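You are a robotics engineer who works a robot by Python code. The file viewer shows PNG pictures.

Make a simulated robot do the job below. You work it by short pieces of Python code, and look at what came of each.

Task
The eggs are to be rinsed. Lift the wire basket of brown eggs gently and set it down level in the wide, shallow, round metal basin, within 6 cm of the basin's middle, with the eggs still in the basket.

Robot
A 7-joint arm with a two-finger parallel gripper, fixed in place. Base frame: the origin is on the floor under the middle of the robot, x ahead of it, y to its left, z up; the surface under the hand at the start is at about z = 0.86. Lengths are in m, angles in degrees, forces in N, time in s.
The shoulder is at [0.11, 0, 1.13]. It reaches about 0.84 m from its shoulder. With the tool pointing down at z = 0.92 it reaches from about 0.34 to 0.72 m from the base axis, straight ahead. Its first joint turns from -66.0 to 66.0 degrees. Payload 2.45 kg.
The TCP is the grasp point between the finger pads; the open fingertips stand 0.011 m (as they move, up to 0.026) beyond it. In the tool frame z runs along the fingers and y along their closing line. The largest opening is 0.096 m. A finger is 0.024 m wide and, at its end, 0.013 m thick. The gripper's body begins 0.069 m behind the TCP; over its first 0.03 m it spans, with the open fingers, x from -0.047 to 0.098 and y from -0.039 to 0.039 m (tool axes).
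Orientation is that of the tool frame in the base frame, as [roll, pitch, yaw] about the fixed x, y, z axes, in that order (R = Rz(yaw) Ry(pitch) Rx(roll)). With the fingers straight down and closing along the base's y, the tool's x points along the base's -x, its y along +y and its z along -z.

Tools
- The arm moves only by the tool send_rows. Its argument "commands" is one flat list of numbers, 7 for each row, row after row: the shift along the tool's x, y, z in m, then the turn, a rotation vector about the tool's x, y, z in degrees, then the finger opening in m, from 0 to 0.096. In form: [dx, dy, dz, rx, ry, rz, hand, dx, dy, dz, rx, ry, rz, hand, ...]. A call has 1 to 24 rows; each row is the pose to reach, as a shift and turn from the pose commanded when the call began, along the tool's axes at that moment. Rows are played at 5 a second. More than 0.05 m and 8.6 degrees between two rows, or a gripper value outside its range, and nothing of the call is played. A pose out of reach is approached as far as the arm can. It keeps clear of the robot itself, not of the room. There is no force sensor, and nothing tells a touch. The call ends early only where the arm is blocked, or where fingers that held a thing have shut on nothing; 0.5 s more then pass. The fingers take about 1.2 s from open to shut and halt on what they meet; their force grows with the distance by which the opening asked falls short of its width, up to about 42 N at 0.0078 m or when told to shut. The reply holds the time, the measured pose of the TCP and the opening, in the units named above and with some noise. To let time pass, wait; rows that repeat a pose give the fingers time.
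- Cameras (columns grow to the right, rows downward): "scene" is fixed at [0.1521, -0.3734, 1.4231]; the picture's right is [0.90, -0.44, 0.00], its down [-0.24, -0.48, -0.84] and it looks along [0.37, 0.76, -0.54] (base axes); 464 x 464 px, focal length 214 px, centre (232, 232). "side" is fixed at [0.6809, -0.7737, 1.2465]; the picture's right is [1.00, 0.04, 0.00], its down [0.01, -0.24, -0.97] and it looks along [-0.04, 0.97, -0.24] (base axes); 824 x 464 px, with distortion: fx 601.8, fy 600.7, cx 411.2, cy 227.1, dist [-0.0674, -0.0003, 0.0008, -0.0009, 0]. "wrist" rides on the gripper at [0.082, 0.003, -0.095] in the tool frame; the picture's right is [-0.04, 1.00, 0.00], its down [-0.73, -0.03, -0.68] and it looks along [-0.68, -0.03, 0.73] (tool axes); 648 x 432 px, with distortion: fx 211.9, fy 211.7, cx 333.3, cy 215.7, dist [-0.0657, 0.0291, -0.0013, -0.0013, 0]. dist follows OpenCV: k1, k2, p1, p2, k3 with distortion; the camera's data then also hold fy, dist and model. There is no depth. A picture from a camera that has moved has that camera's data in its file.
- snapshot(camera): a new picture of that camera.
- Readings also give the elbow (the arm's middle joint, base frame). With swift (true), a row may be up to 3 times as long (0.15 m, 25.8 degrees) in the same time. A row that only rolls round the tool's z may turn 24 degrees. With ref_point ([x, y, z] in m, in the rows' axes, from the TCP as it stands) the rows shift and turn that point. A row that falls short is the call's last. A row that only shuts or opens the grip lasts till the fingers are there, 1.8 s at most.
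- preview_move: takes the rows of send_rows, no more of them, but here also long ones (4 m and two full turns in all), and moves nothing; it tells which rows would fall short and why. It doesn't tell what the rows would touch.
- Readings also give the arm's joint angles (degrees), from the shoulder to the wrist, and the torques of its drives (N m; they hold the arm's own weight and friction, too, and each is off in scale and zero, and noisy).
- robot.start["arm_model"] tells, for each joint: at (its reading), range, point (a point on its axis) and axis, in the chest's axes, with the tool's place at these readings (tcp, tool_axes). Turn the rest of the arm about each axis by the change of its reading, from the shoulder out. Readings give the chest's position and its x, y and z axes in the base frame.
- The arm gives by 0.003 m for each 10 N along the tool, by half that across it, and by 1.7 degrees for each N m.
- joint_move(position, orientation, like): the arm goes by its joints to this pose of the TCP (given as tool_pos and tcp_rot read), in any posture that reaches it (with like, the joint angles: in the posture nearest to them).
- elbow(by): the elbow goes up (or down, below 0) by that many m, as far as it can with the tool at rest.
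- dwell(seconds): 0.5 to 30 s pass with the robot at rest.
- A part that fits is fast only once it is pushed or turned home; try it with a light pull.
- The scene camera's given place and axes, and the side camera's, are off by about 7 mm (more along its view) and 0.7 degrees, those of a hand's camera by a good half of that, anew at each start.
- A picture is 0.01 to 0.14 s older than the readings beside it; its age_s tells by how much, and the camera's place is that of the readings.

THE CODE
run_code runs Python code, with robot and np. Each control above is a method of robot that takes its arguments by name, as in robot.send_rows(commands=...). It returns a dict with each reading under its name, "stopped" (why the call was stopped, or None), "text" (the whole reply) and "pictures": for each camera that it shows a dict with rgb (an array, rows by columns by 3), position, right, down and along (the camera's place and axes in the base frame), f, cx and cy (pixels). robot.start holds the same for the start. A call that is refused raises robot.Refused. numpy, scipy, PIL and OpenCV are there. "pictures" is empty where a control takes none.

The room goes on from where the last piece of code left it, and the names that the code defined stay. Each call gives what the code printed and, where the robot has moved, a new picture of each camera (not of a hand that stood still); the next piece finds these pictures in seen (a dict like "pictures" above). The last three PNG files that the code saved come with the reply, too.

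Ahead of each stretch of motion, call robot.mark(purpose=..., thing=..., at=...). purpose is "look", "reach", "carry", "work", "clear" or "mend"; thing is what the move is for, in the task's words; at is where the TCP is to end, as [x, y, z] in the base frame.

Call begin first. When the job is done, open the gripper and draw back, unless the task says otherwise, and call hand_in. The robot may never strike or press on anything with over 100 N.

Request:
begin()

```text
The code runs in /workdir/runs/start0.
clock: 0.0
tool_pos: [0.3081, 0.3888, 1.2034]
tcp_rot: [-180.0, 0.0, -179.9]
grip_width: 0.0961
joint angles: [-49.2, 21.0, 19.6, 75.8, -6.9, 84.4, 68.3]
joint torques: [0.5, -8.18, 0.97, -6.53, 0.1, -0.14, 0.02]
elbow: [0.1946, 0.1104, 1.4223]
chest position: [0.1096, 0.0008, 1.1307]
chest axes: [[1.0, 0.0004, 0.0], [-0.0004, 1.0, 0.0], [0.0, 0.0, 1.0]]
at 0 s; pictures: scene, wrist, side
```

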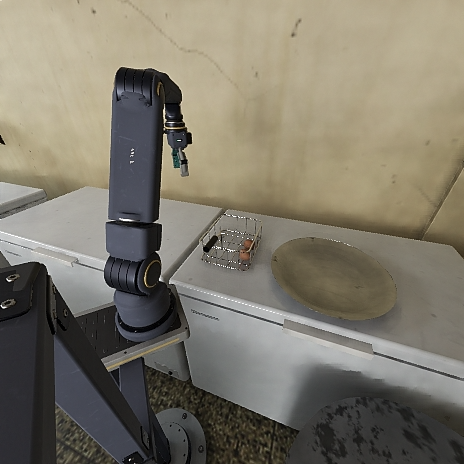

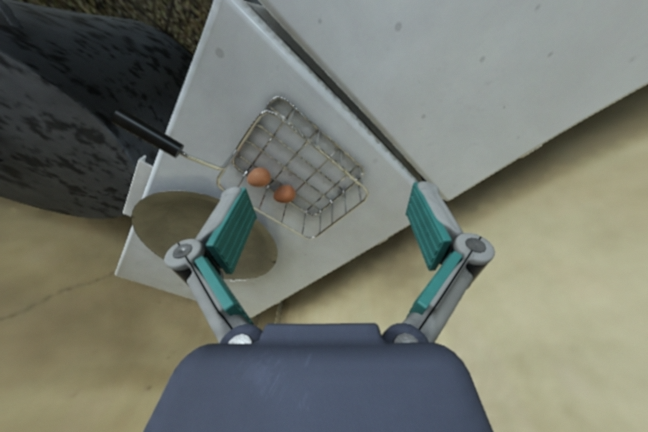

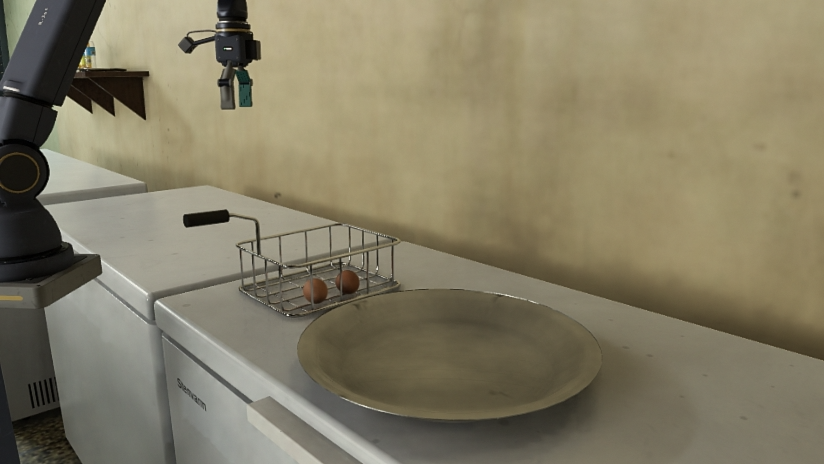

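```python
import cv2, pickle
from PIL import Image
S=robot.start
print(S.keys())
for k,p in S['pictures'].items():
    print(k,{a:(b if a!='rgb' else b.shape) for a,b in p.items()})
print(S['arm_model'])
def crop(p,x0,y0,x1,y1,s,name):
    im=Image.fromarray(np.asarray(p['rgb']).astype(np.uint8)).crop((x0,y0,x1,y1)).resize(((x1-x0)*s,(y1-y0)*s),Image.BICUBIC)
    im.save(name)
P=S['pictures']
crop(P['side'],170,190,420,330,5,'a.png')
crop(P['wrist'],100,80,380,250,4,'b.png')
crop(P['scene'],190,200,280,285,10,'c.png')
```

```text
dict_keys(['stopped', 'text', 'clock', 'tool_pos', 'tcp_rot', 'grip_width', 'joint angles', 'joint torques', 'elbow', 'chest position', 'chest axes', 'pictures', 'arm_model'])
scene {'position': array([ 0.1521, -0.3734,  1.4231]), 'right': array([ 0.8997, -0.4364,  0.    ]), 'down': array([-0.2351, -0.4847, -0.8425]), 'along': array([ 0.3677,  0.758 , -0.5387]), 'f': 214.3, 'cx': 232.0, 'cy': 232.0, 'age_s': 0.095, 'rgb': (464, 464, 3)}
wrist {'position': array([0.2242, 0.3927, 1.2978]), 'right': array([ 3.870e-02,  9.992e-01, -3.000e-04]), 'down': array([ 0.7328, -0.0282,  0.6798]), 'along': array([ 0.6793, -0.0265, -0.7334]), 'f': 211.9, 'cx': 333.3, 'cy': 215.7, 'fy': 211.7, 'dist': array([-0.0657,  0.0291, -0.0013, -0.0013,  0.    ]), 'model': 'radial', 'age_s': 0.101, 'rgb': (432, 648, 3)}
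side {'position': array([ 0.6809, -0.7737,  1.2465]), 'right': array([0.9992, 0.0411, 0.    ]), 'down': array([ 0.0098, -0.2373, -0.9714]), 'along': array([-0.0399,  0.9706, -0.2375]), 'f': 601.8, 'cx': 411.2, 'cy': 227.1, 'fy': 600.7, 'dist': array([-0.0674, -0.0003,  0.0008, -0.0009,  0.    ]), 'model': 'radial', 'age_s': 0.083, 'rgb': (464, 824, 3)}
{'at': [-49.2, 21.0, 19.63, 75.78, -6.95, 84.37, 68.27], 'range': [[-64.0, 64.0], [-84.0, 118.0], [-147.0, 147.0], [2.0, 147.0], [-164.0, 164.0], [-115.0, 115.0], [-172.0, 172.0]], 'point': [[0.0, 0.0, -0.116], [0.0, 0.0, 0.0], [0.0227, 0.0262, 0.0903], [0.0844, 0.1121, 0.2916], [0.1236, 0.2014, 0.3097], [0.198, 0.3885, 0.2899], [0.1981, 0.3885, 0.2249]], 'axis': [[0.0, 0.0, -1.0], [-0.757, 0.6534, 0.0], [0.2342, 0.2713, 0.9336], [-0.9179, 0.3781, 0.1204], [0.368, 0.9247, -0.098], [-0.9291, 0.3698, 0.0], [0.0001, 0.0001, -1.0]], 'slides': [False, False, False, False, False, False, False], 'tcp': [0.1981, 0.3886, 0.0733], 'tool_axes': [[-1.0, -0.0004, -0.0001], [-0.0004, 1.0, 0.0001], [0.0001, 0.0001, -1.0]]}
at 0 s; pictures: a.png, b.png, c.png
```

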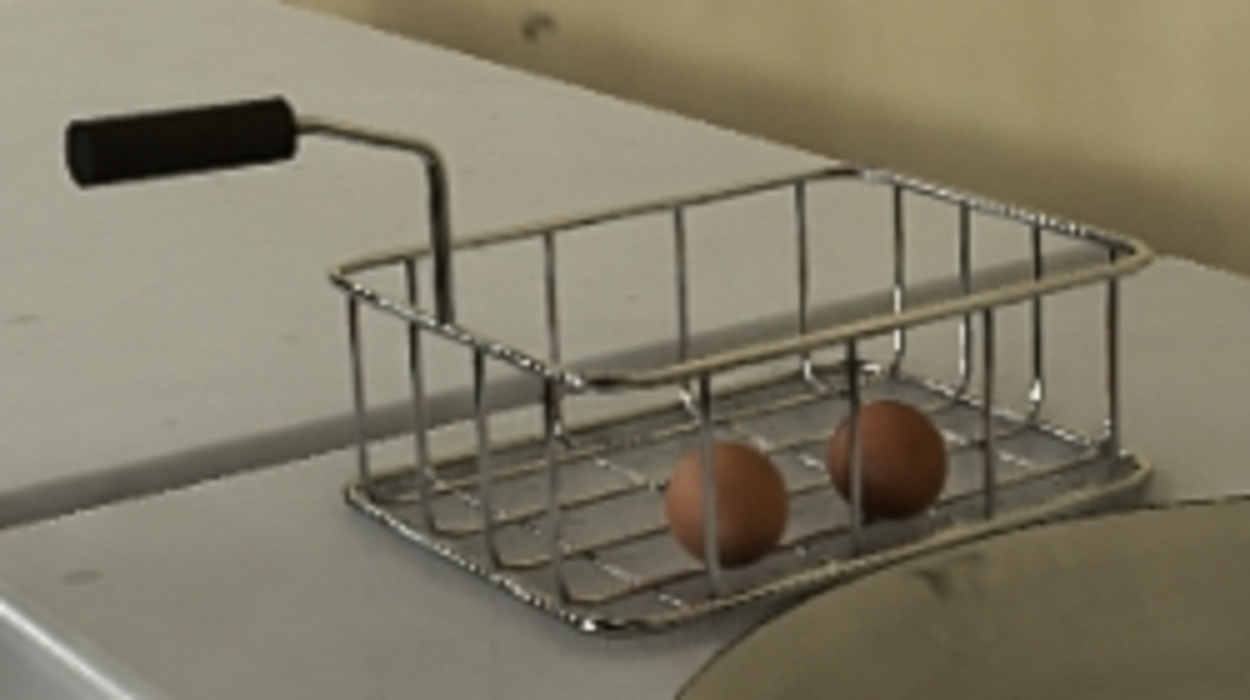

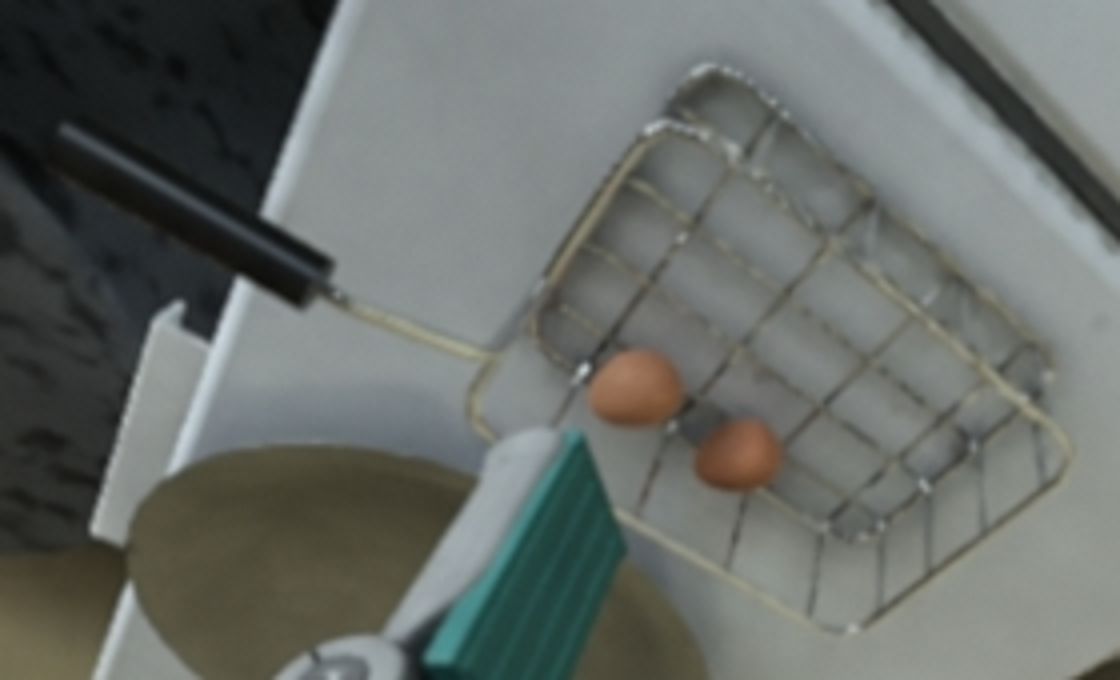

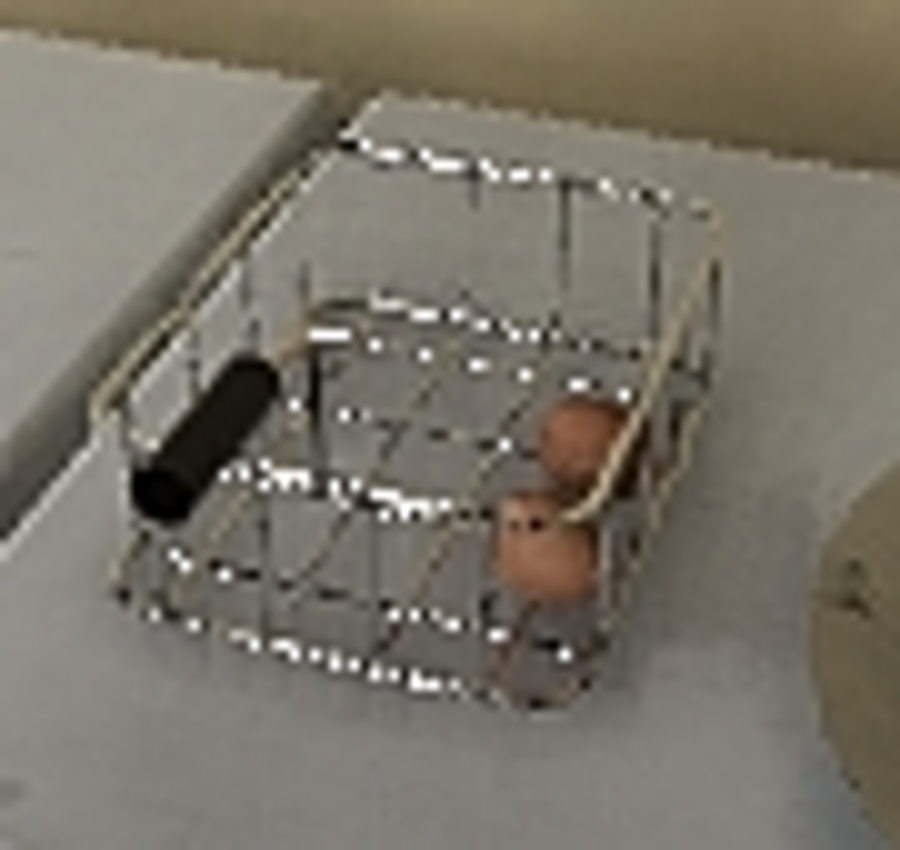

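```python
def ray(p,uv):
    K=np.array([[p['f'],0,p['cx']],[0,p.get('fy',p['f']),p['cy']],[0,0,1.]])
    d=np.array(p.get('dist',np.zeros(5)),float)
    n=cv2.undistortPointsIter(np.array([[uv]],float),K,d,None,None,(cv2.TERM_CRITERIA_COUNT|cv2.TERM_CRITERIA_EPS,100,1e-9))[0,0]
    v=np.array(p['right'])*n[0]+np.array(p['down'])*n[1]+np.array(p['along'])
    return np.array(p['position'],float),v/np.linalg.norm(v)
def proj(p,X):
    X=np.atleast_2d(X)-np.array(p['position'])
    R=np.array([p['right'],p['down'],p['along']])
    K=np.array([[p['f'],0,p['cx']],[0,p.get('fy',p['f']),p['cy']],[0,0,1.]])
    d=np.array(p.get('dist',np.zeros(5)),float)
    return cv2.projectPoints((X@R.T).reshape(-1,1,3),np.zeros(3),np.zeros(3),K,d)[0][:,0]
def tri(obs):
    A=np.zeros((3,3));b=np.zeros(3);rs=[]
    for p,uv in obs:
        o,v=ray(p,uv);M=np.eye(3)-np.outer(v,v);A+=M;b+=M@o;rs.append((o,M))
    X=np.linalg.solve(A,b)
    return X,[round(float(np.linalg.norm(M@(X-o))),4) for o,M in rs]
def onz(p,uv,z):
    o,v=ray(p,uv);return o+v*(z-o[2])/v[2]
sd=lambda u,v:(P['side'],(170+u/5,190+v/5))
wr=lambda u,v:(P['wrist'],(100+u/4,80+v/4))
sc=lambda u,v:(P['scene'],(190+u/10,200+v/10))
np.set_printoptions(precision=4,suppress=True)
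pts={'hend':[sd(78,154),wr(55,147),sc(158,495)],
'hstart':[sd(290,127),wr(318,285),sc(258,372)],
'hjoin':[sd(445,327),sc(320,490)],
'egg1':[sd(728,503),wr(635,388),sc(548,545)],
'egg2':[sd(887,460),wr(738,455),sc(590,443)],
'topNL':[sd(333,273),wr(655,125),sc(97,412)],
'topNR':[sd(595,385),wr(472,410),sc(580,517)],
'topFR':[sd(1147,255),wr(848,632),sc(720,212)],
'topFL':[sd(850,172),wr(1072,455),sc(345,142)],
'botNL':[sd(348,495),wr(708,67),sc(115,590)],
'botNR':[sd(598,628),wr(537,330),sc(555,708)],
'botFR':[sd(1147,470),wr(855,540)],
}
T={}
for k,o in pts.items():
    T[k],e=tri(o);print(k,T[k],e)
crop(P['side'],280,270,620,440,4,'a.png')
crop(P['scene'],260,225,410,330,8,'c.png')
```

```text
hend [0.2975 0.1187 1.0343] [0.0056, 0.0041, 0.0068]
hstart [0.348  0.1709 1.0311] [0.0063, 0.006, 0.0094]
hjoin [0.3848 0.1891 0.9607] [0.002, 0.002]
egg1 [0.4806 0.2083 0.8892] [0.0067, 0.0056, 0.0092]
egg2 [0.529  0.2589 0.8898] [0.0066, 0.0049, 0.0089]
topNL [0.3227 0.2783 0.9543] [0.0073, 0.0045, 0.0098]
topNR [0.4539 0.147  0.9514] [0.009, 0.0084, 0.013]
topFR [0.6225 0.3178 0.9509] [0.0088, 0.0068, 0.0115]
topFL [0.4924 0.4461 0.9524] [0.011, 0.009, 0.0167]
botNL [0.3226 0.2805 0.8665] [0.0083, 0.0049, 0.0104]
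botNR [0.4511 0.1496 0.8653] [0.0102, 0.007, 0.01]
botFR [0.6151 0.3228 0.867 ] [0.0026, 0.0026]
at 0 s; pictures: a.png, c.png
```

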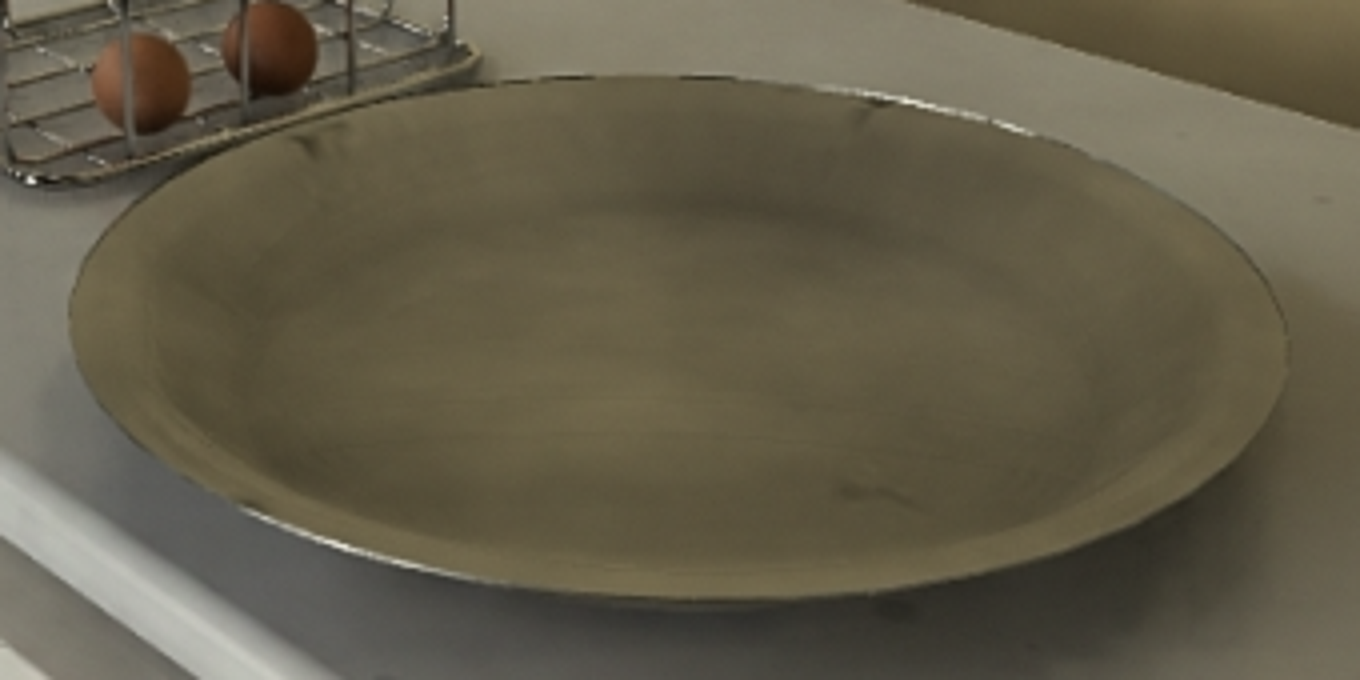

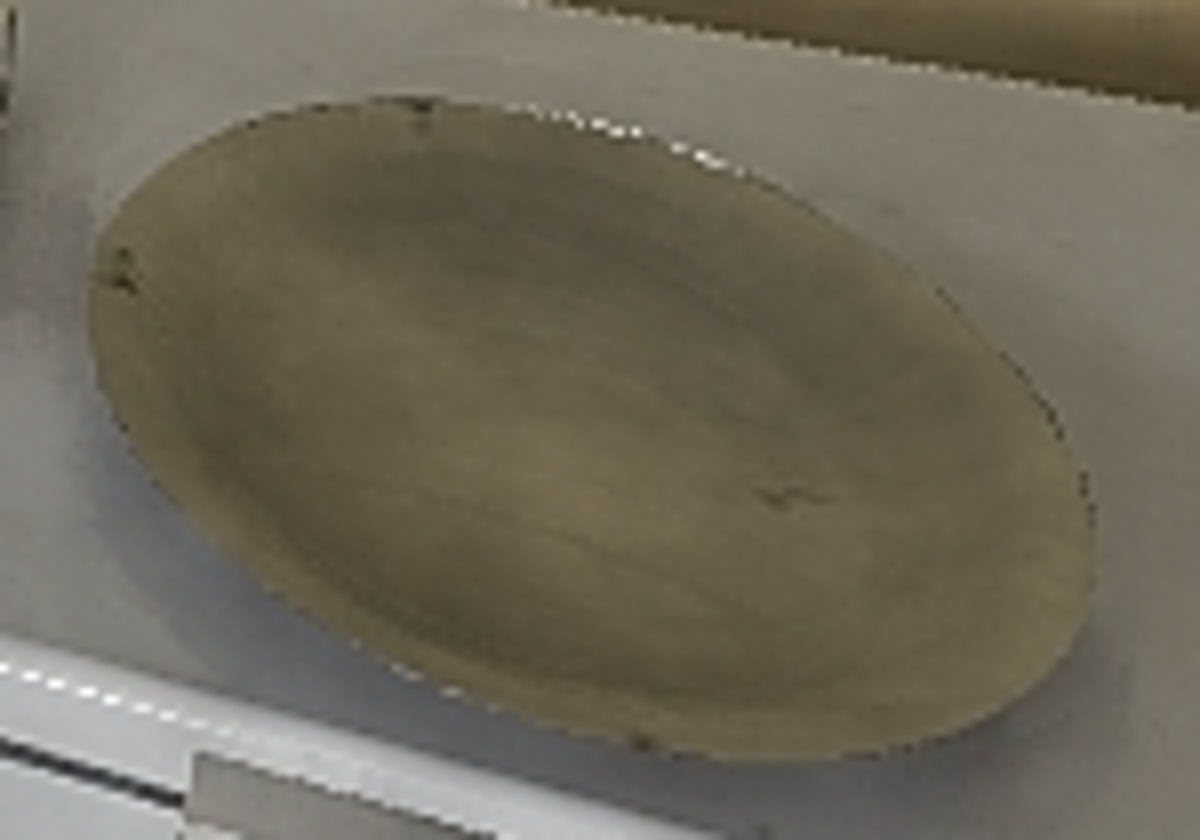

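```python
crop(P['side'],170,0,290,120,8,'a.png')
crop(P['scene'],150,110,210,190,12,'b.png')
crop(P['wrist'],100,160,520,360,3,'c.png')
```

```text
at 0 s; pictures: a.png, b.png, c.png
```

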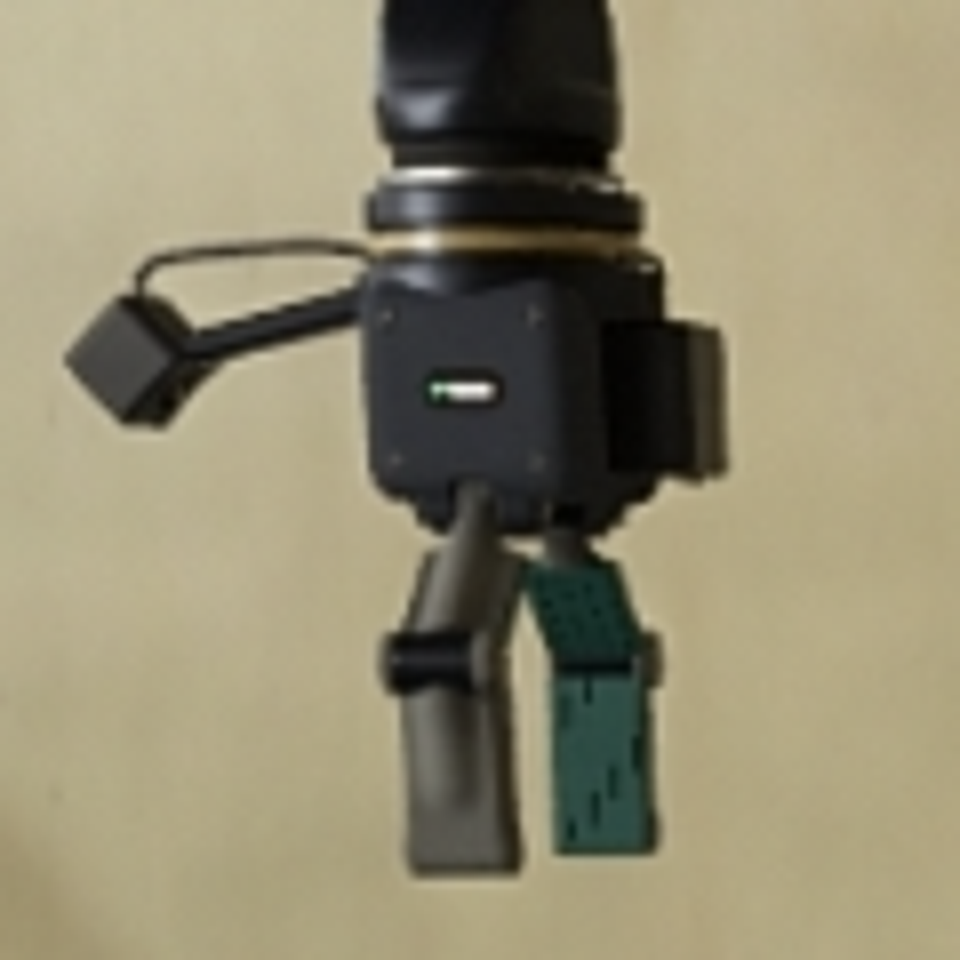

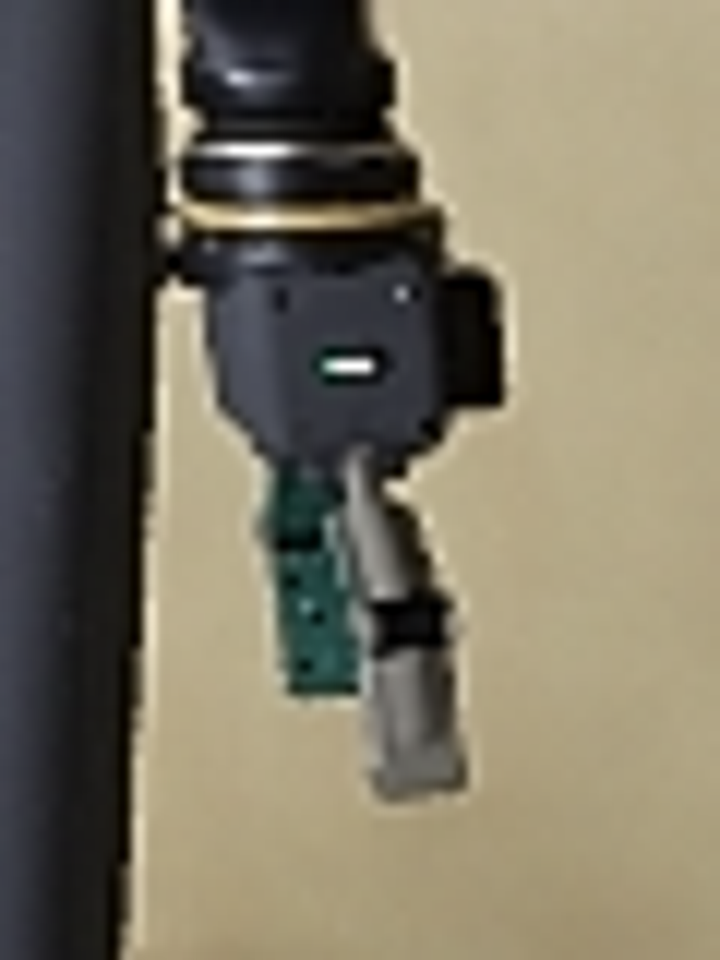

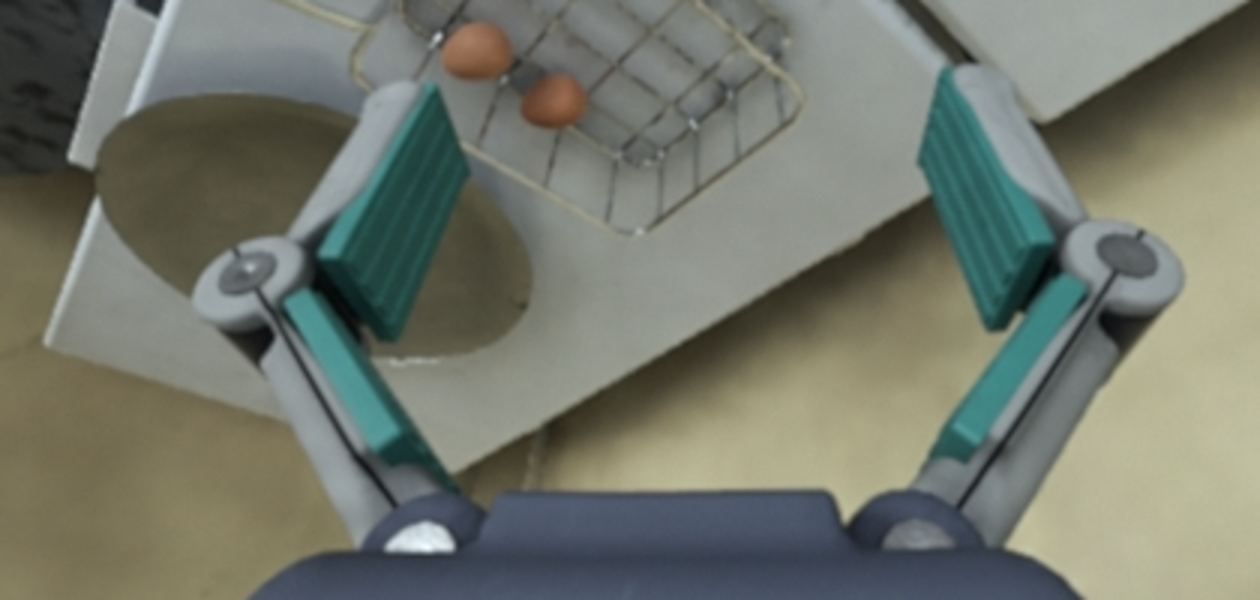

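```python
from scipy.spatial.transform import Rotation as Ro
from scipy.optimize import least_squares
def Rof(e): return Ro.from_euler('xyz',e,degrees=True).as_matrix()
R0=Rof(S['tcp_rot']);p0=np.array(S['tool_pos'])
tl=lambda x,y,z:p0+R0@np.array([x,y,z])
def adj(p,d,Rt=None):
    q=dict(p);t=np.array(d[:3]);r=np.array(d[3:])
    if Rt is not None: t=Rt@t;r=Rt@r
    R=Ro.from_rotvec(r).as_matrix()
    q['position']=np.array(p['position'])+t
    for k in('right','down','along'):q[k]=R@np.array(p[k])
    return q
known=[('side',tl(0,.048,.011),(170+603/8,856/8)),('side',tl(0,-.061,.011),(170+460/8,876/8)),
('scene',tl(0,.048,.011),(150+326/12,110+695/12)),('scene',tl(0,-.061,.011),(150+424/12,110+797/12)),
('wrist',tl(.011,-.048,.011),(100+436/3,160+84/3)),('wrist',tl(-.011,-.048,.011),(100+472/3,160+172/3)),
('wrist',tl(.011,.048,.011),(100+940/3,160+70/3)),('wrist',tl(-.011,.048,.011),(100+917/3,160+160/3))]
for c,X,uv in known: print(c,proj(P[c],X)[0],np.array(uv))
rim={'side':[(280+u/4,270+v/4) for u,v in [(69,320),(100,240),(200,163),(400,95),(620,75),(850,92),(1020,130),(1200,215),(1288,350),(1250,440),(1100,537),(870,592),(690,600),(470,580),(250,510),(120,425)]],
'scene':[(260+u/8,225+v/8) for u,v in [(88,310),(110,222),(250,122),(400,97),(600,122),(800,200),(950,300),(1055,415),(1097,550),(1060,645),(900,750),(770,763),(640,748),(450,692),(270,590),(125,430)]],
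'wrist':[(100+u/3,160+v/3) for u,v in [(96,165),(130,113),(230,93),(330,108),(500,207),(533,275),(500,337),(420,361),(160,275),(115,225)]]}
names={id(P[k]):k for k in P}
obs={k:[(names[id(p)],uv) for p,uv in o] for k,o in pts.items()}
obs['spot']=[('side',(280+870/4,270+491/4)),('scene',(260+788/8,225+495/8))]
obs['m1']=[('side',(280+312/4,270+145/4)),('scene',(260+122/8,225+277/8))]
obs['m2']=[('side',(280+870/4,270+107/4)),('scene',(260+422/8,225+107/8)),('wrist',(100+523/3,160+303/3))]
keys=list(obs);cams=['side','scene','wrist']
X0=np.array([tri([(P[c],uv) for c,uv in obs[k]])[0] for k in keys])
def unpack(x):
    C={c:adj(P[c],x[6*i:6*i+6],R0 if c=='wrist' else None) for i,c in enumerate(cams)}
    return C,x[18:22],dict(zip(keys,x[22:].reshape(-1,3)))
def res(x):
    C,b,X=unpack(x);r=[]
    for i,c in enumerate(cams):
        s=.55 if c=='wrist' else 1
        r+=list(x[6*i:6*i+3]/(.005*s))+list(x[6*i+3:6*i+6]/(np.radians(.5)*s))
    for c,Y,uv in known: r+=list((proj(C[c],Y)[0]-uv)/(2.5 if c=='wrist' else .7))
    for k in keys:
        for c,uv in obs[k]: r+=list((proj(C[c],X[k])[0]-uv)/(1.5 if k[:3] in('top','bot') else .6))
    for c in rim:
        for uv in rim[c]: r.append((np.linalg.norm(onz(C[c],uv,b[2])[:2]-b[:2])-b[3])/.003)
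    r.append((X['hend'][2]-X['hstart'][2])/.003)
    for k in('botNL','botNR','botFR'): r.append((X[k][2]-.863)/.008)
    return np.array(r)
sol=least_squares(res,np.r_[np.zeros(18),.7,0,.92,.22,X0.ravel()],loss='soft_l1',x_scale=.01)
C,B,X=unpack(sol.x)
print(sol.cost,'basin',B)
for i,c in enumerate(cams):print(c,sol.x[6*i:6*i+3],np.degrees(sol.x[6*i+3:6*i+6]))
for k in keys:print(k,X[k],tri([(C[c],uv) for c,uv in obs[k]])[1])
```

```text
side [250.7797 108.9737] [245.375 107.   ]
side [233.1389 111.7557] [227.5 109.5]
scene [174.5581 168.7137] [177.1667 167.9167]
scene [182.2538 177.25  ] [185.3333 176.4167]
wrist [252.9594 188.3199] [245.3333 188.    ]
wrist [262.4841 214.8112] [257.3333 217.3333]
wrist [411.5404 183.0757] [413.3333 183.3333]
wrist [404.7351 210.5672] [405.6667 213.3333]
14.854179909483399 basin [ 0.7082 -0.0013  0.8956  0.205 ]
side [0.0022 0.0003 0.0002] [-0.1746 -0.1659 -0.3561]
scene [-0.0016  0.0014 -0.0007] [-0.1477  0.0163  0.6921]
wrist [-0.0028  0.002   0.0047] [ 0.3222 -0.1895  0.0633]
hend [0.2986 0.124  1.0305] [0.0004, 0.0006, 0.0006]
hstart [0.3478 0.1771 1.0276] [0.0001, 0.0017, 0.0017]
hjoin [0.3858 0.212  0.9485] [0.002, 0.002]
egg1 [0.4821 0.2128 0.8854] [0.0006, 0.0006, 0.0003]
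egg2 [0.5312 0.2629 0.8852] [0.0011, 0.0008, 0.0013]
topNL [0.3239 0.2818 0.9488] [0.0021, 0.0008, 0.0022]
topNR [0.4527 0.154  0.9473] [0.0026, 0.0036, 0.0053]
topFR [0.6236 0.3235 0.9471] [0.0012, 0.0009, 0.0014]
topFL [0.4916 0.4528 0.9469] [0.0027, 0.003, 0.005]
botNL [0.3239 0.2838 0.8611] [0.0017, 0.0005, 0.0015]
botNR [0.4515 0.1549 0.8619] [0.0038, 0.0034, 0.0025]
botFR [0.6235 0.3219 0.8622] [0.0005, 0.0005]
spot [ 0.7695 -0.0866  0.8615] [0.0001, 0.0001]
m1 [0.5675 0.1273 0.8917] [0.0006, 0.0006]
m2 [0.7955 0.1764 0.893 ] [0.0012, 0.0015, 0.0007]
at 0 s; pictures: none, as the robot has not moved
```

```python
def Rg(head,tilt):
    h=np.array([np.cos(np.radians(head)),np.sin(np.radians(head)),0]);t=np.radians(tilt);up=np.array([0,0,1.])
    z=-h*np.sin(t)-up*np.cos(t);y=np.cross(up,h);x=np.cross(y,z)
    return np.array([x,y,z]).T
cmd=[p0.copy(),Rof([180,0,180])]
def rows(poses):
    out=[]
    for p,R,g in poses:
        out+=list(cmd[1].T@(np.array(p)-cmd[0]))+list(np.degrees(Ro.from_matrix(cmd[1].T@R).as_rotvec()))+[g]
    return [float(v) for v in out]
bc=np.mean([X[k] for k in('topNL','topNR','topFR','topFL')],0);print(bc)
hd=np.array([np.cos(np.radians(45.5)),np.sin(np.radians(45.5)),0])
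G=X['hstart']-hd*.022;G[2]=1.029;L=np.linalg.norm((bc-G)[:2]);print(G,L)
for tilt in(35,45,50):
  for h2 in (0,20):
    h=np.array([np.cos(np.radians(h2)),np.sin(np.radians(h2)),0])
    D=np.array([B[0],B[1],1.033])-h*L
    r=robot.preview_move(commands=rows([(G+[0,0,.07],Rg(45.5,tilt),.07),(G,Rg(45.5,tilt),.07),(G+[0,0,.08],Rg(45.5,tilt),.07),(D+[0,0,.08],Rg(h2,tilt),.07),(D,Rg(h2,tilt),.07)]))
    print(tilt,h2,r['text'])
```

```text
[0.473  0.303  0.9475]
[0.3324 0.1614 1.029 ] 0.19953830401664477
35 0 every row is in reach
35 20 every row is in reach
45 0 would fall short: row 4 (row 4: joint 6 at its end (1 is at the shoulder); short by 0.023 m and 5.0 degrees; another posture of the arm reaches the last pose)
45 20 every row is in reach
50 0 would fall short: row 4, 5 (row 4: joint 6 at its end (1 is at the shoulder); short by 0.066 m and 13.0 degrees; another posture of the arm reaches the last pose)
50 20 would fall short: row 4 (row 4: joint 6 at its end (1 is at the shoulder); short by 0.03 m and 3.0 degrees; another posture of the arm reaches the last pose)
at 0 s; pictures: scene, wrist, side
```

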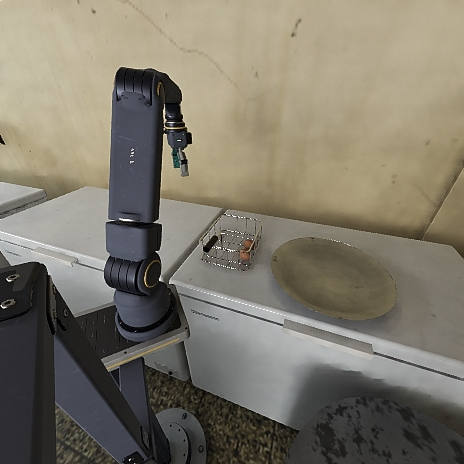

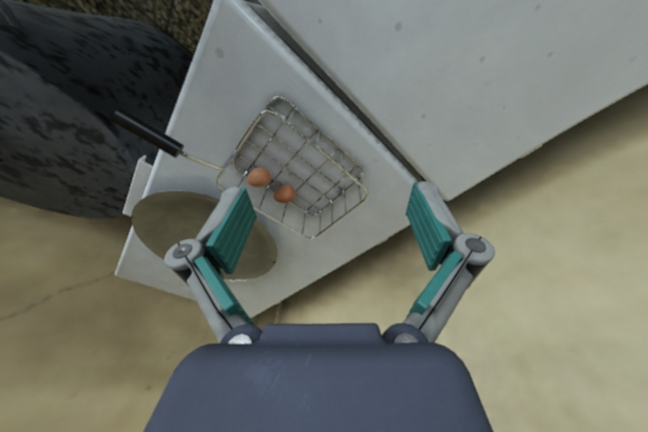

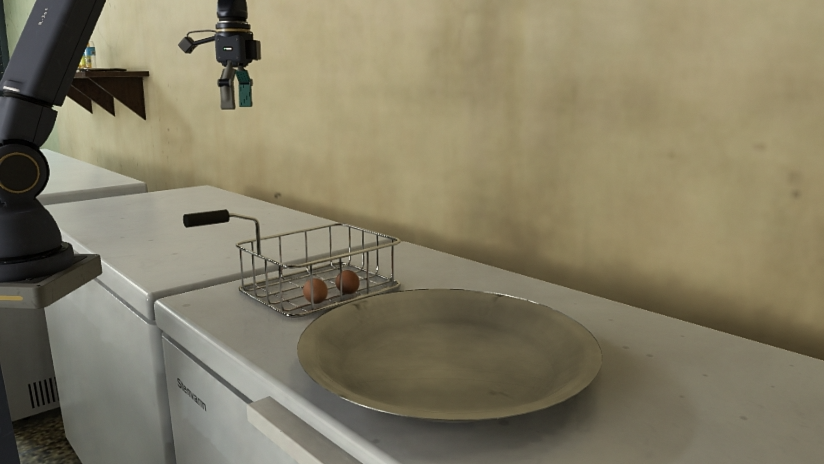

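```python
for tilt in(42,46):
  for h2 in (10,20,30,45):
    h=np.array([np.cos(np.radians(h2)),np.sin(np.radians(h2)),0])
    D=np.array([B[0],B[1],1.033])-h*L
    r=robot.preview_move(commands=rows([(G+[0,0,.07],Rg(45.5,tilt),.07),(G,Rg(45.5,tilt),.07),(G+[0,0,.08],Rg(45.5,tilt),.07),(D+[0,0,.08],Rg(h2,tilt),.07),(D,Rg(h2,tilt),.07),(D+[0,0,.12],Rg(h2,tilt-15),.07)]))
    print(tilt,h2,r['text'])
```

```text
42 10 every row is in reach
42 20 every row is in reach
42 30 every row is in reach
42 45 every row is in reach
46 10 would fall short: row 4 (row 4: joint 6 at its end (1 is at the shoulder); short by 0.022 m and 3.0 degrees; another posture of the arm reaches the last pose)
46 20 every row is in reach
46 30 every row is in reach
46 45 every row is in reach
at 0 s; pictures: scene, wrist, side
```

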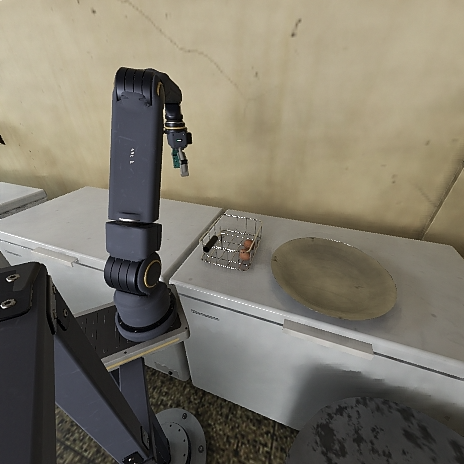

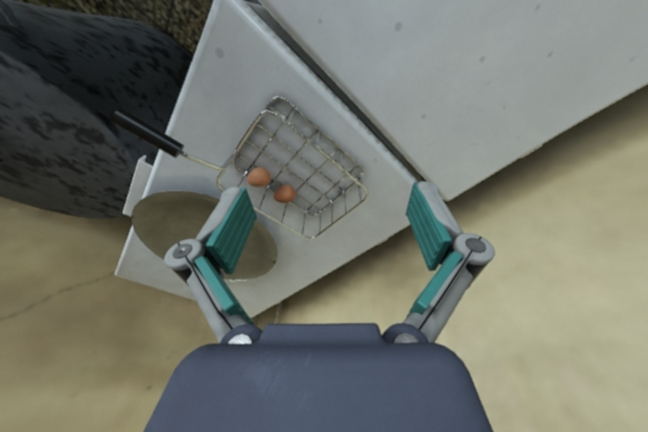

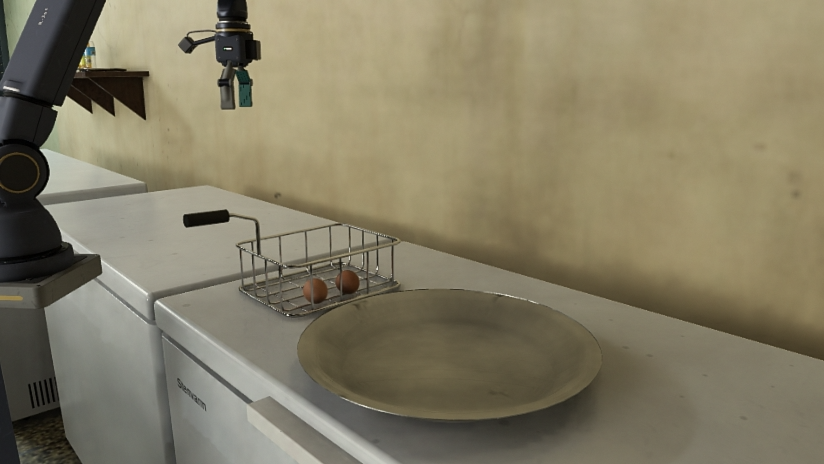

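```python
def sm(s): return s*s*(3-2*s)
def seg(pa,Ra,ga,pb,Rb,gb,n):
    w=Ro.from_matrix(Ra.T@Rb).as_rotvec()
    return [(pa+(pb-pa)*sm(i/n),Ra@Ro.from_rotvec(w*sm(i/n)).as_matrix(),ga+(gb-ga)*sm(i/n)) for i in range(1,n+1)]
def go(poses):
    r=robot.send_rows(commands=rows(poses))
    cmd[0]=np.array(poses[-1][0]);cmd[1]=poses[-1][1]
    print(r['text']);return r
Rgr=Rg(45.5,45)
pre=G+[0,0,.055]+hd*.02
ps=seg(cmd[0],cmd[1],.07,pre,Rgr,.07,13)
print(robot.preview_move(commands=rows(ps))['text'])
robot.mark(purpose='reach',thing='wire basket of brown eggs (its handle)',at=G.tolist())
r1=go(ps)
```

```text
every row is in reach
clock: 3.1
tool_pos: [0.3475, 0.1751, 1.0838]
tcp_rot: [179.9, -45.0, -134.3]
grip_width: 0.0697
joint angles: [-24.7, 32.7, 20.6, 95.3, -10.2, 99.4, 3.8]
joint torques: [0.05, -8.56, 1.3, -4.48, 0.08, 0.89, 0.09]
elbow: [0.284, 0.0923, 1.3874]
joints allow a turn about the tool's z of: [190.0, -210.0]
chest position: [0.1096, 0.0008, 1.1307]
chest axes: [[1.0, 0.0, 0.0], [0.0, 1.0, 0.0], [0.0, 0.0, 1.0]]
at 3 s; pictures: scene, wrist, side
```

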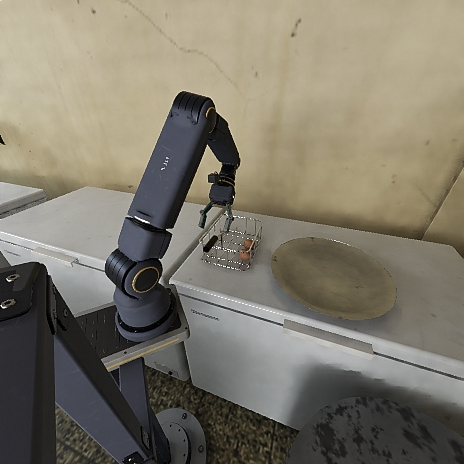

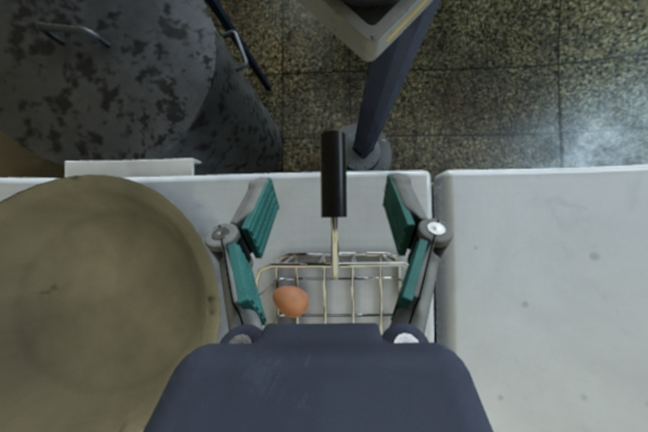

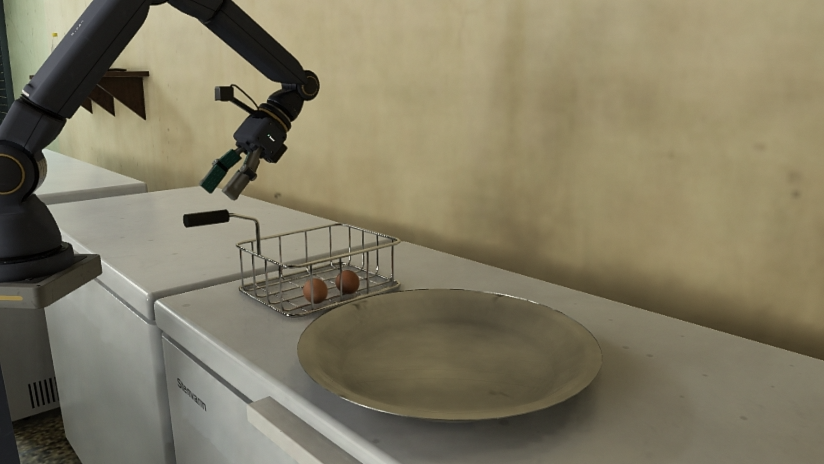

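```python
from PIL import ImageDraw
P1=dict(seen)
def cal(pics,r):
    return {c:adj(pics[c],sol.x[6*i:6*i+6],Rof(r['tcp_rot']) if c=='wrist' else None) for i,c in enumerate(cams) if c in pics}
C1=cal(P1,r1)
def over(p,box,s,name,Xs):
    x0,y0,x1,y1=box
    im=Image.fromarray(np.asarray(p['rgb']).astype(np.uint8)).crop(box).resize(((x1-x0)*s,(y1-y0)*s),Image.BICUBIC)
    d=ImageDraw.Draw(im)
    for u,v in proj(p,np.array(Xs)):
        u=(u-x0)*s;v=(v-y0)*s;d.ellipse((u-3,v-3,u+3,v+3),fill='red')
    im.save(name)
circ=lambda r,z:[[B[0]+r*np.cos(a),B[1]+r*np.sin(a),z] for a in np.linspace(0,2*np.pi,36,endpoint=False)]
over(C1['wrist'],(230,115,440,335),5,'a.png',list(X.values())+[G])
over(C1['wrist'],(0,150,260,432),4,'b.png',list(X.values())+circ(B[3],B[2]))
over(C1['side'],(170,120,320,260),7,'c.png',list(X.values())+[G,r1['tool_pos']])
```

```text
at 3 s; pictures: a.png, b.png, c.png
```

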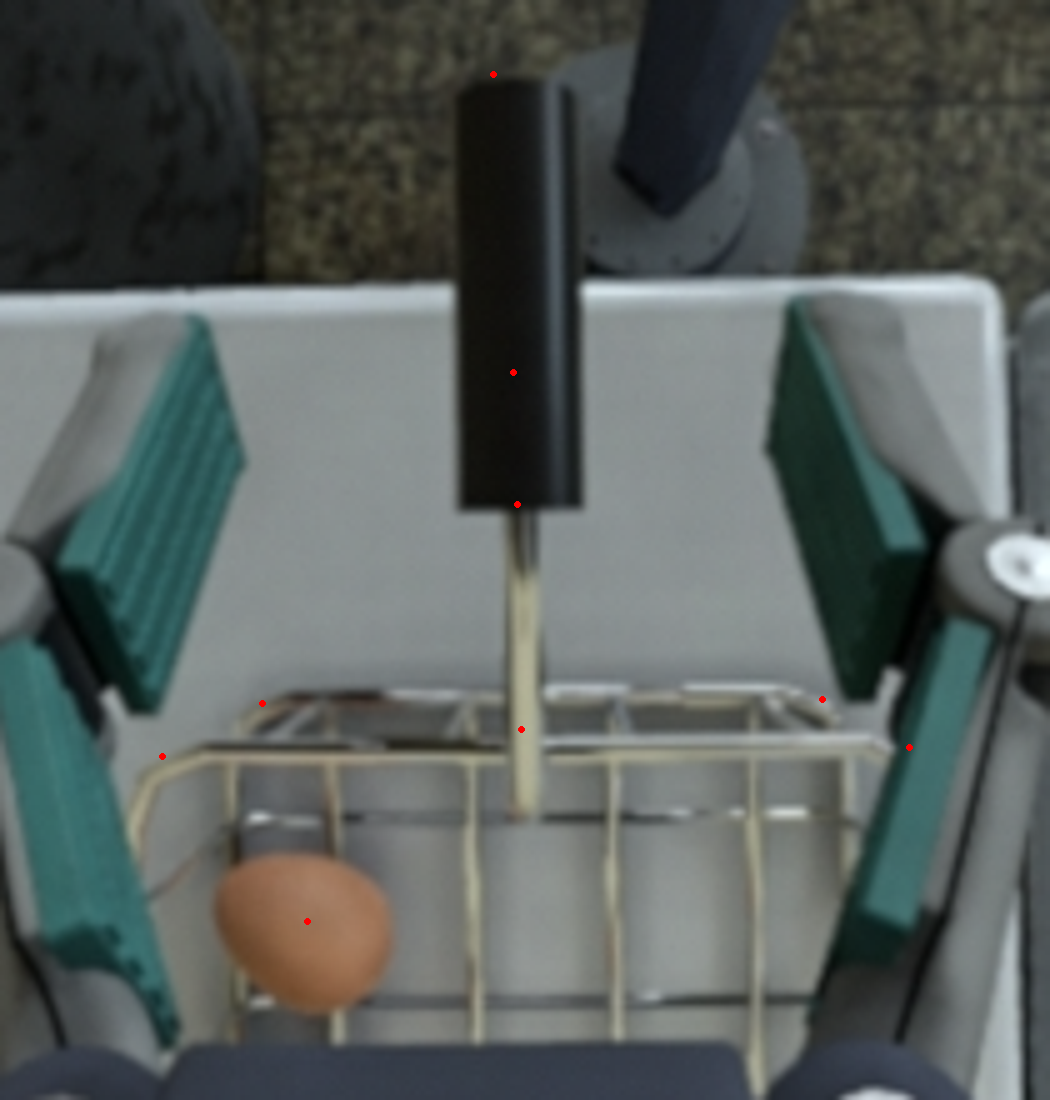

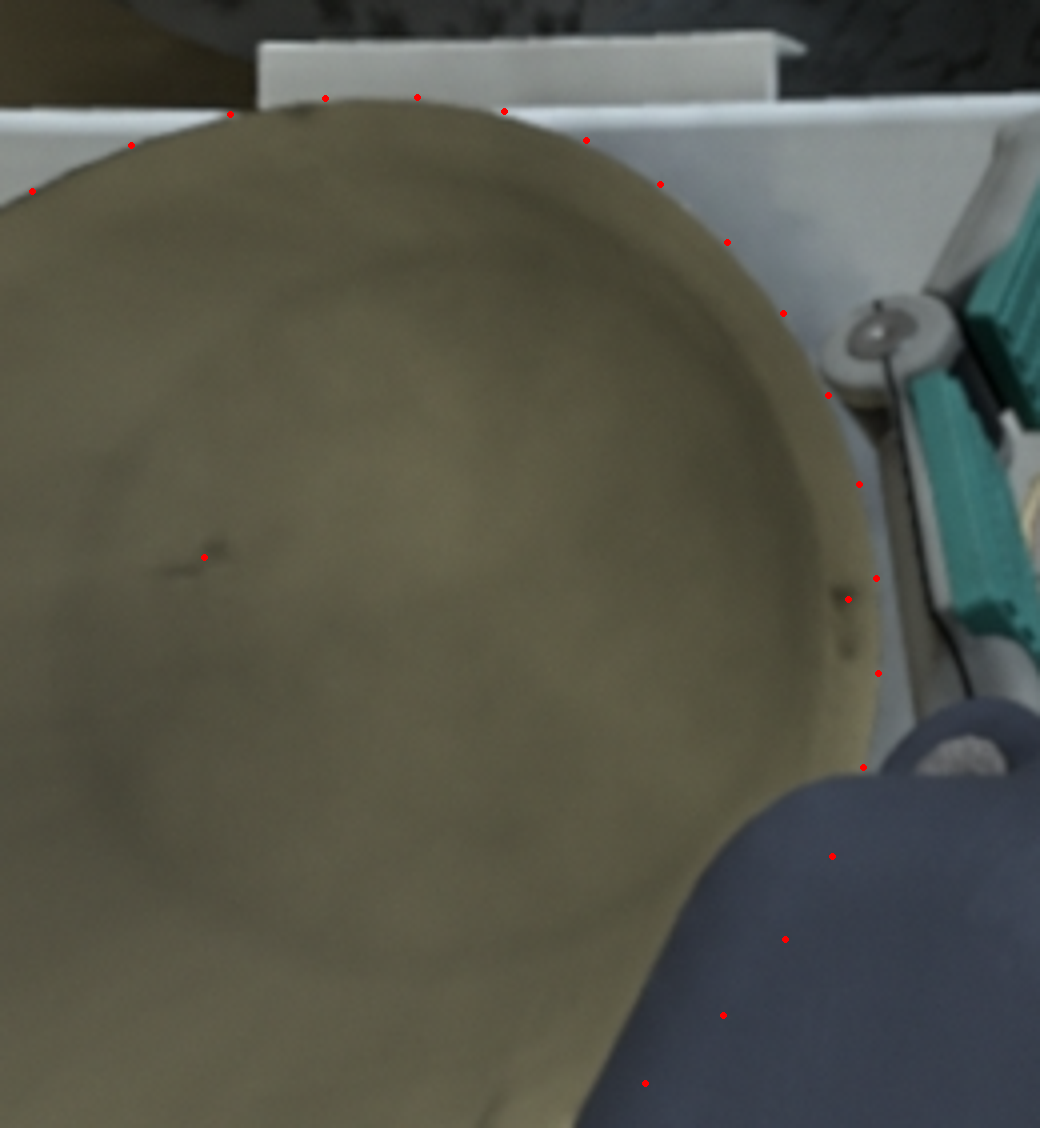

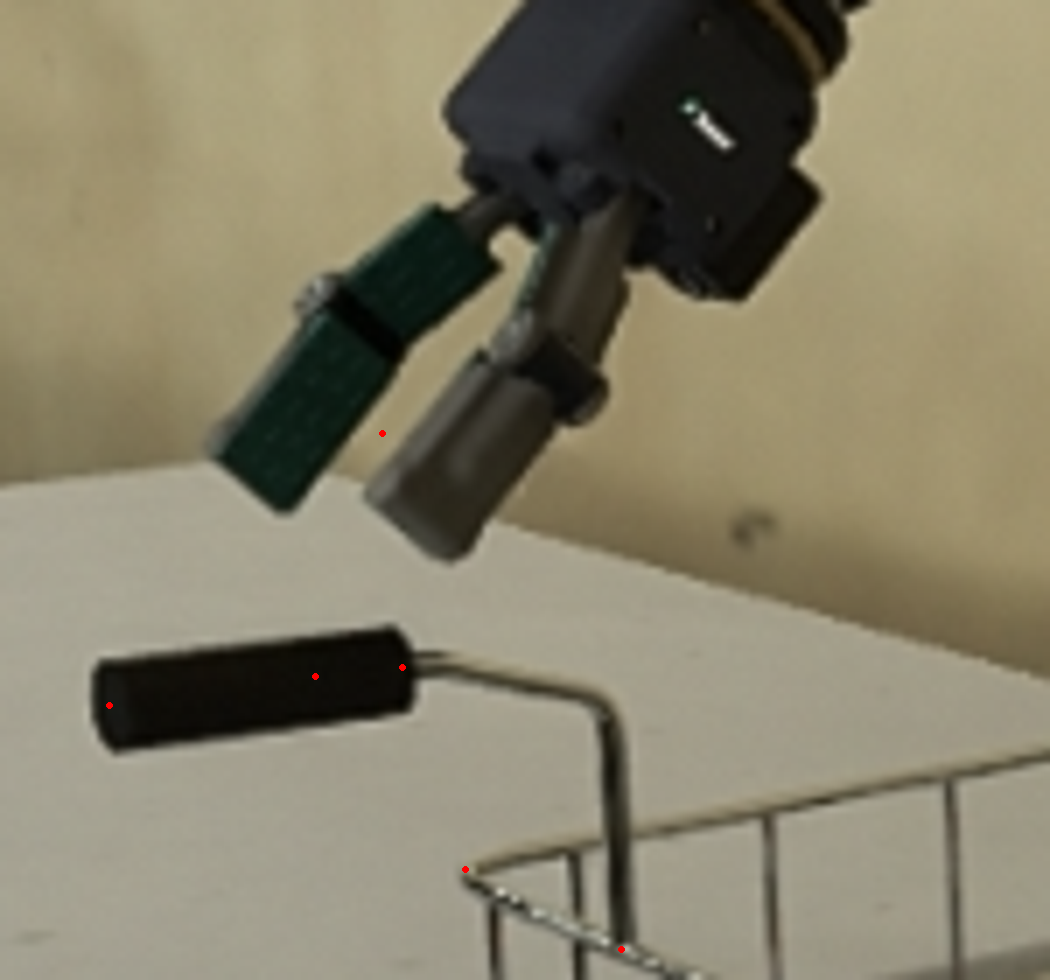

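```python
he,e1=tri([(C1['wrist'],(230+517/5,115+94/5)),(C1['side'],(170+108/7,120+706/7))])
hs,e2=tri([(C1['wrist'],(230+521/5,115+509/5)),(C1['side'],(170+402/7,120+668/7))])
print(he,e1,hs,e2,np.degrees(np.arctan2(*(hs-he)[1::-1])),np.linalg.norm(hs-he))
a=onz(C1['wrist'],(230+215/5,115+753/5),.9475);b=onz(C1['wrist'],(230+850/5,115+746/5),.9475);print(np.degrees(np.arctan2(*(b-a)[1::-1]))-90)
print('dia',np.linalg.norm(onz(C1['wrist'],(230+458/5,115+500/5),1.029)-onz(C1['wrist'],(230+584/5,115+500/5),1.029)))
for u,v in[(430,960),(640,880),(430,258),(270,310),(120,470),(200,895)]:
    print(np.linalg.norm(onz(C1['wrist'],(u/4,150+v/4),.863)[:2]-B[:2]))
```

```text
[0.2971 0.1284 1.0291] [0.0008, 0.0008] [0.3476 0.1779 1.0273] [0.0003, 0.0003] 44.44592164884377 0.07076294011502851
45.052697634448805
dia 0.020865836404301643
0.14788048189156966
0.14501872343048197
0.14355186937986836
0.14605473269276115
0.1455559163580857
0.1458501395251049
at 3 s; pictures: none, as the robot has not moved
```

```python
hd=np.array([np.cos(np.radians(45)),np.sin(np.radians(45)),0])
G=hs-hd*.022;G[2]=1.028;Rgr=Rg(45,45);print(G)
ps=seg(cmd[0],cmd[1],.07,G,Rgr,.05,6)+[(G,Rgr,0.0)]
robot.mark(purpose='reach',thing='wire basket of brown eggs (its handle)',at=G.tolist())
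r2=go(ps)
```

```text
[0.3321 0.1624 1.028 ]
clock: 5.8
tool_pos: [0.3321, 0.162, 1.0276]
tcp_rot: [-180.0, -45.2, -135.2]
grip_width: 0.021
joint angles: [-24.5, 36.0, 19.6, 102.8, -11.0, 89.0, 5.4]
joint torques: [0.39, -8.16, 1.13, -4.26, 0.12, 0.92, 0.02]
elbow: [0.2983, 0.0964, 1.3766]
joints allow a turn about the tool's z of: [190.0, -220.0]
chest position: [0.1096, 0.0008, 1.1307]
chest axes: [[1.0, 0.0, 0.0], [0.0, 1.0, 0.0], [0.0, 0.0, 1.0]]
at 6 s; pictures: scene, wrist, side
```

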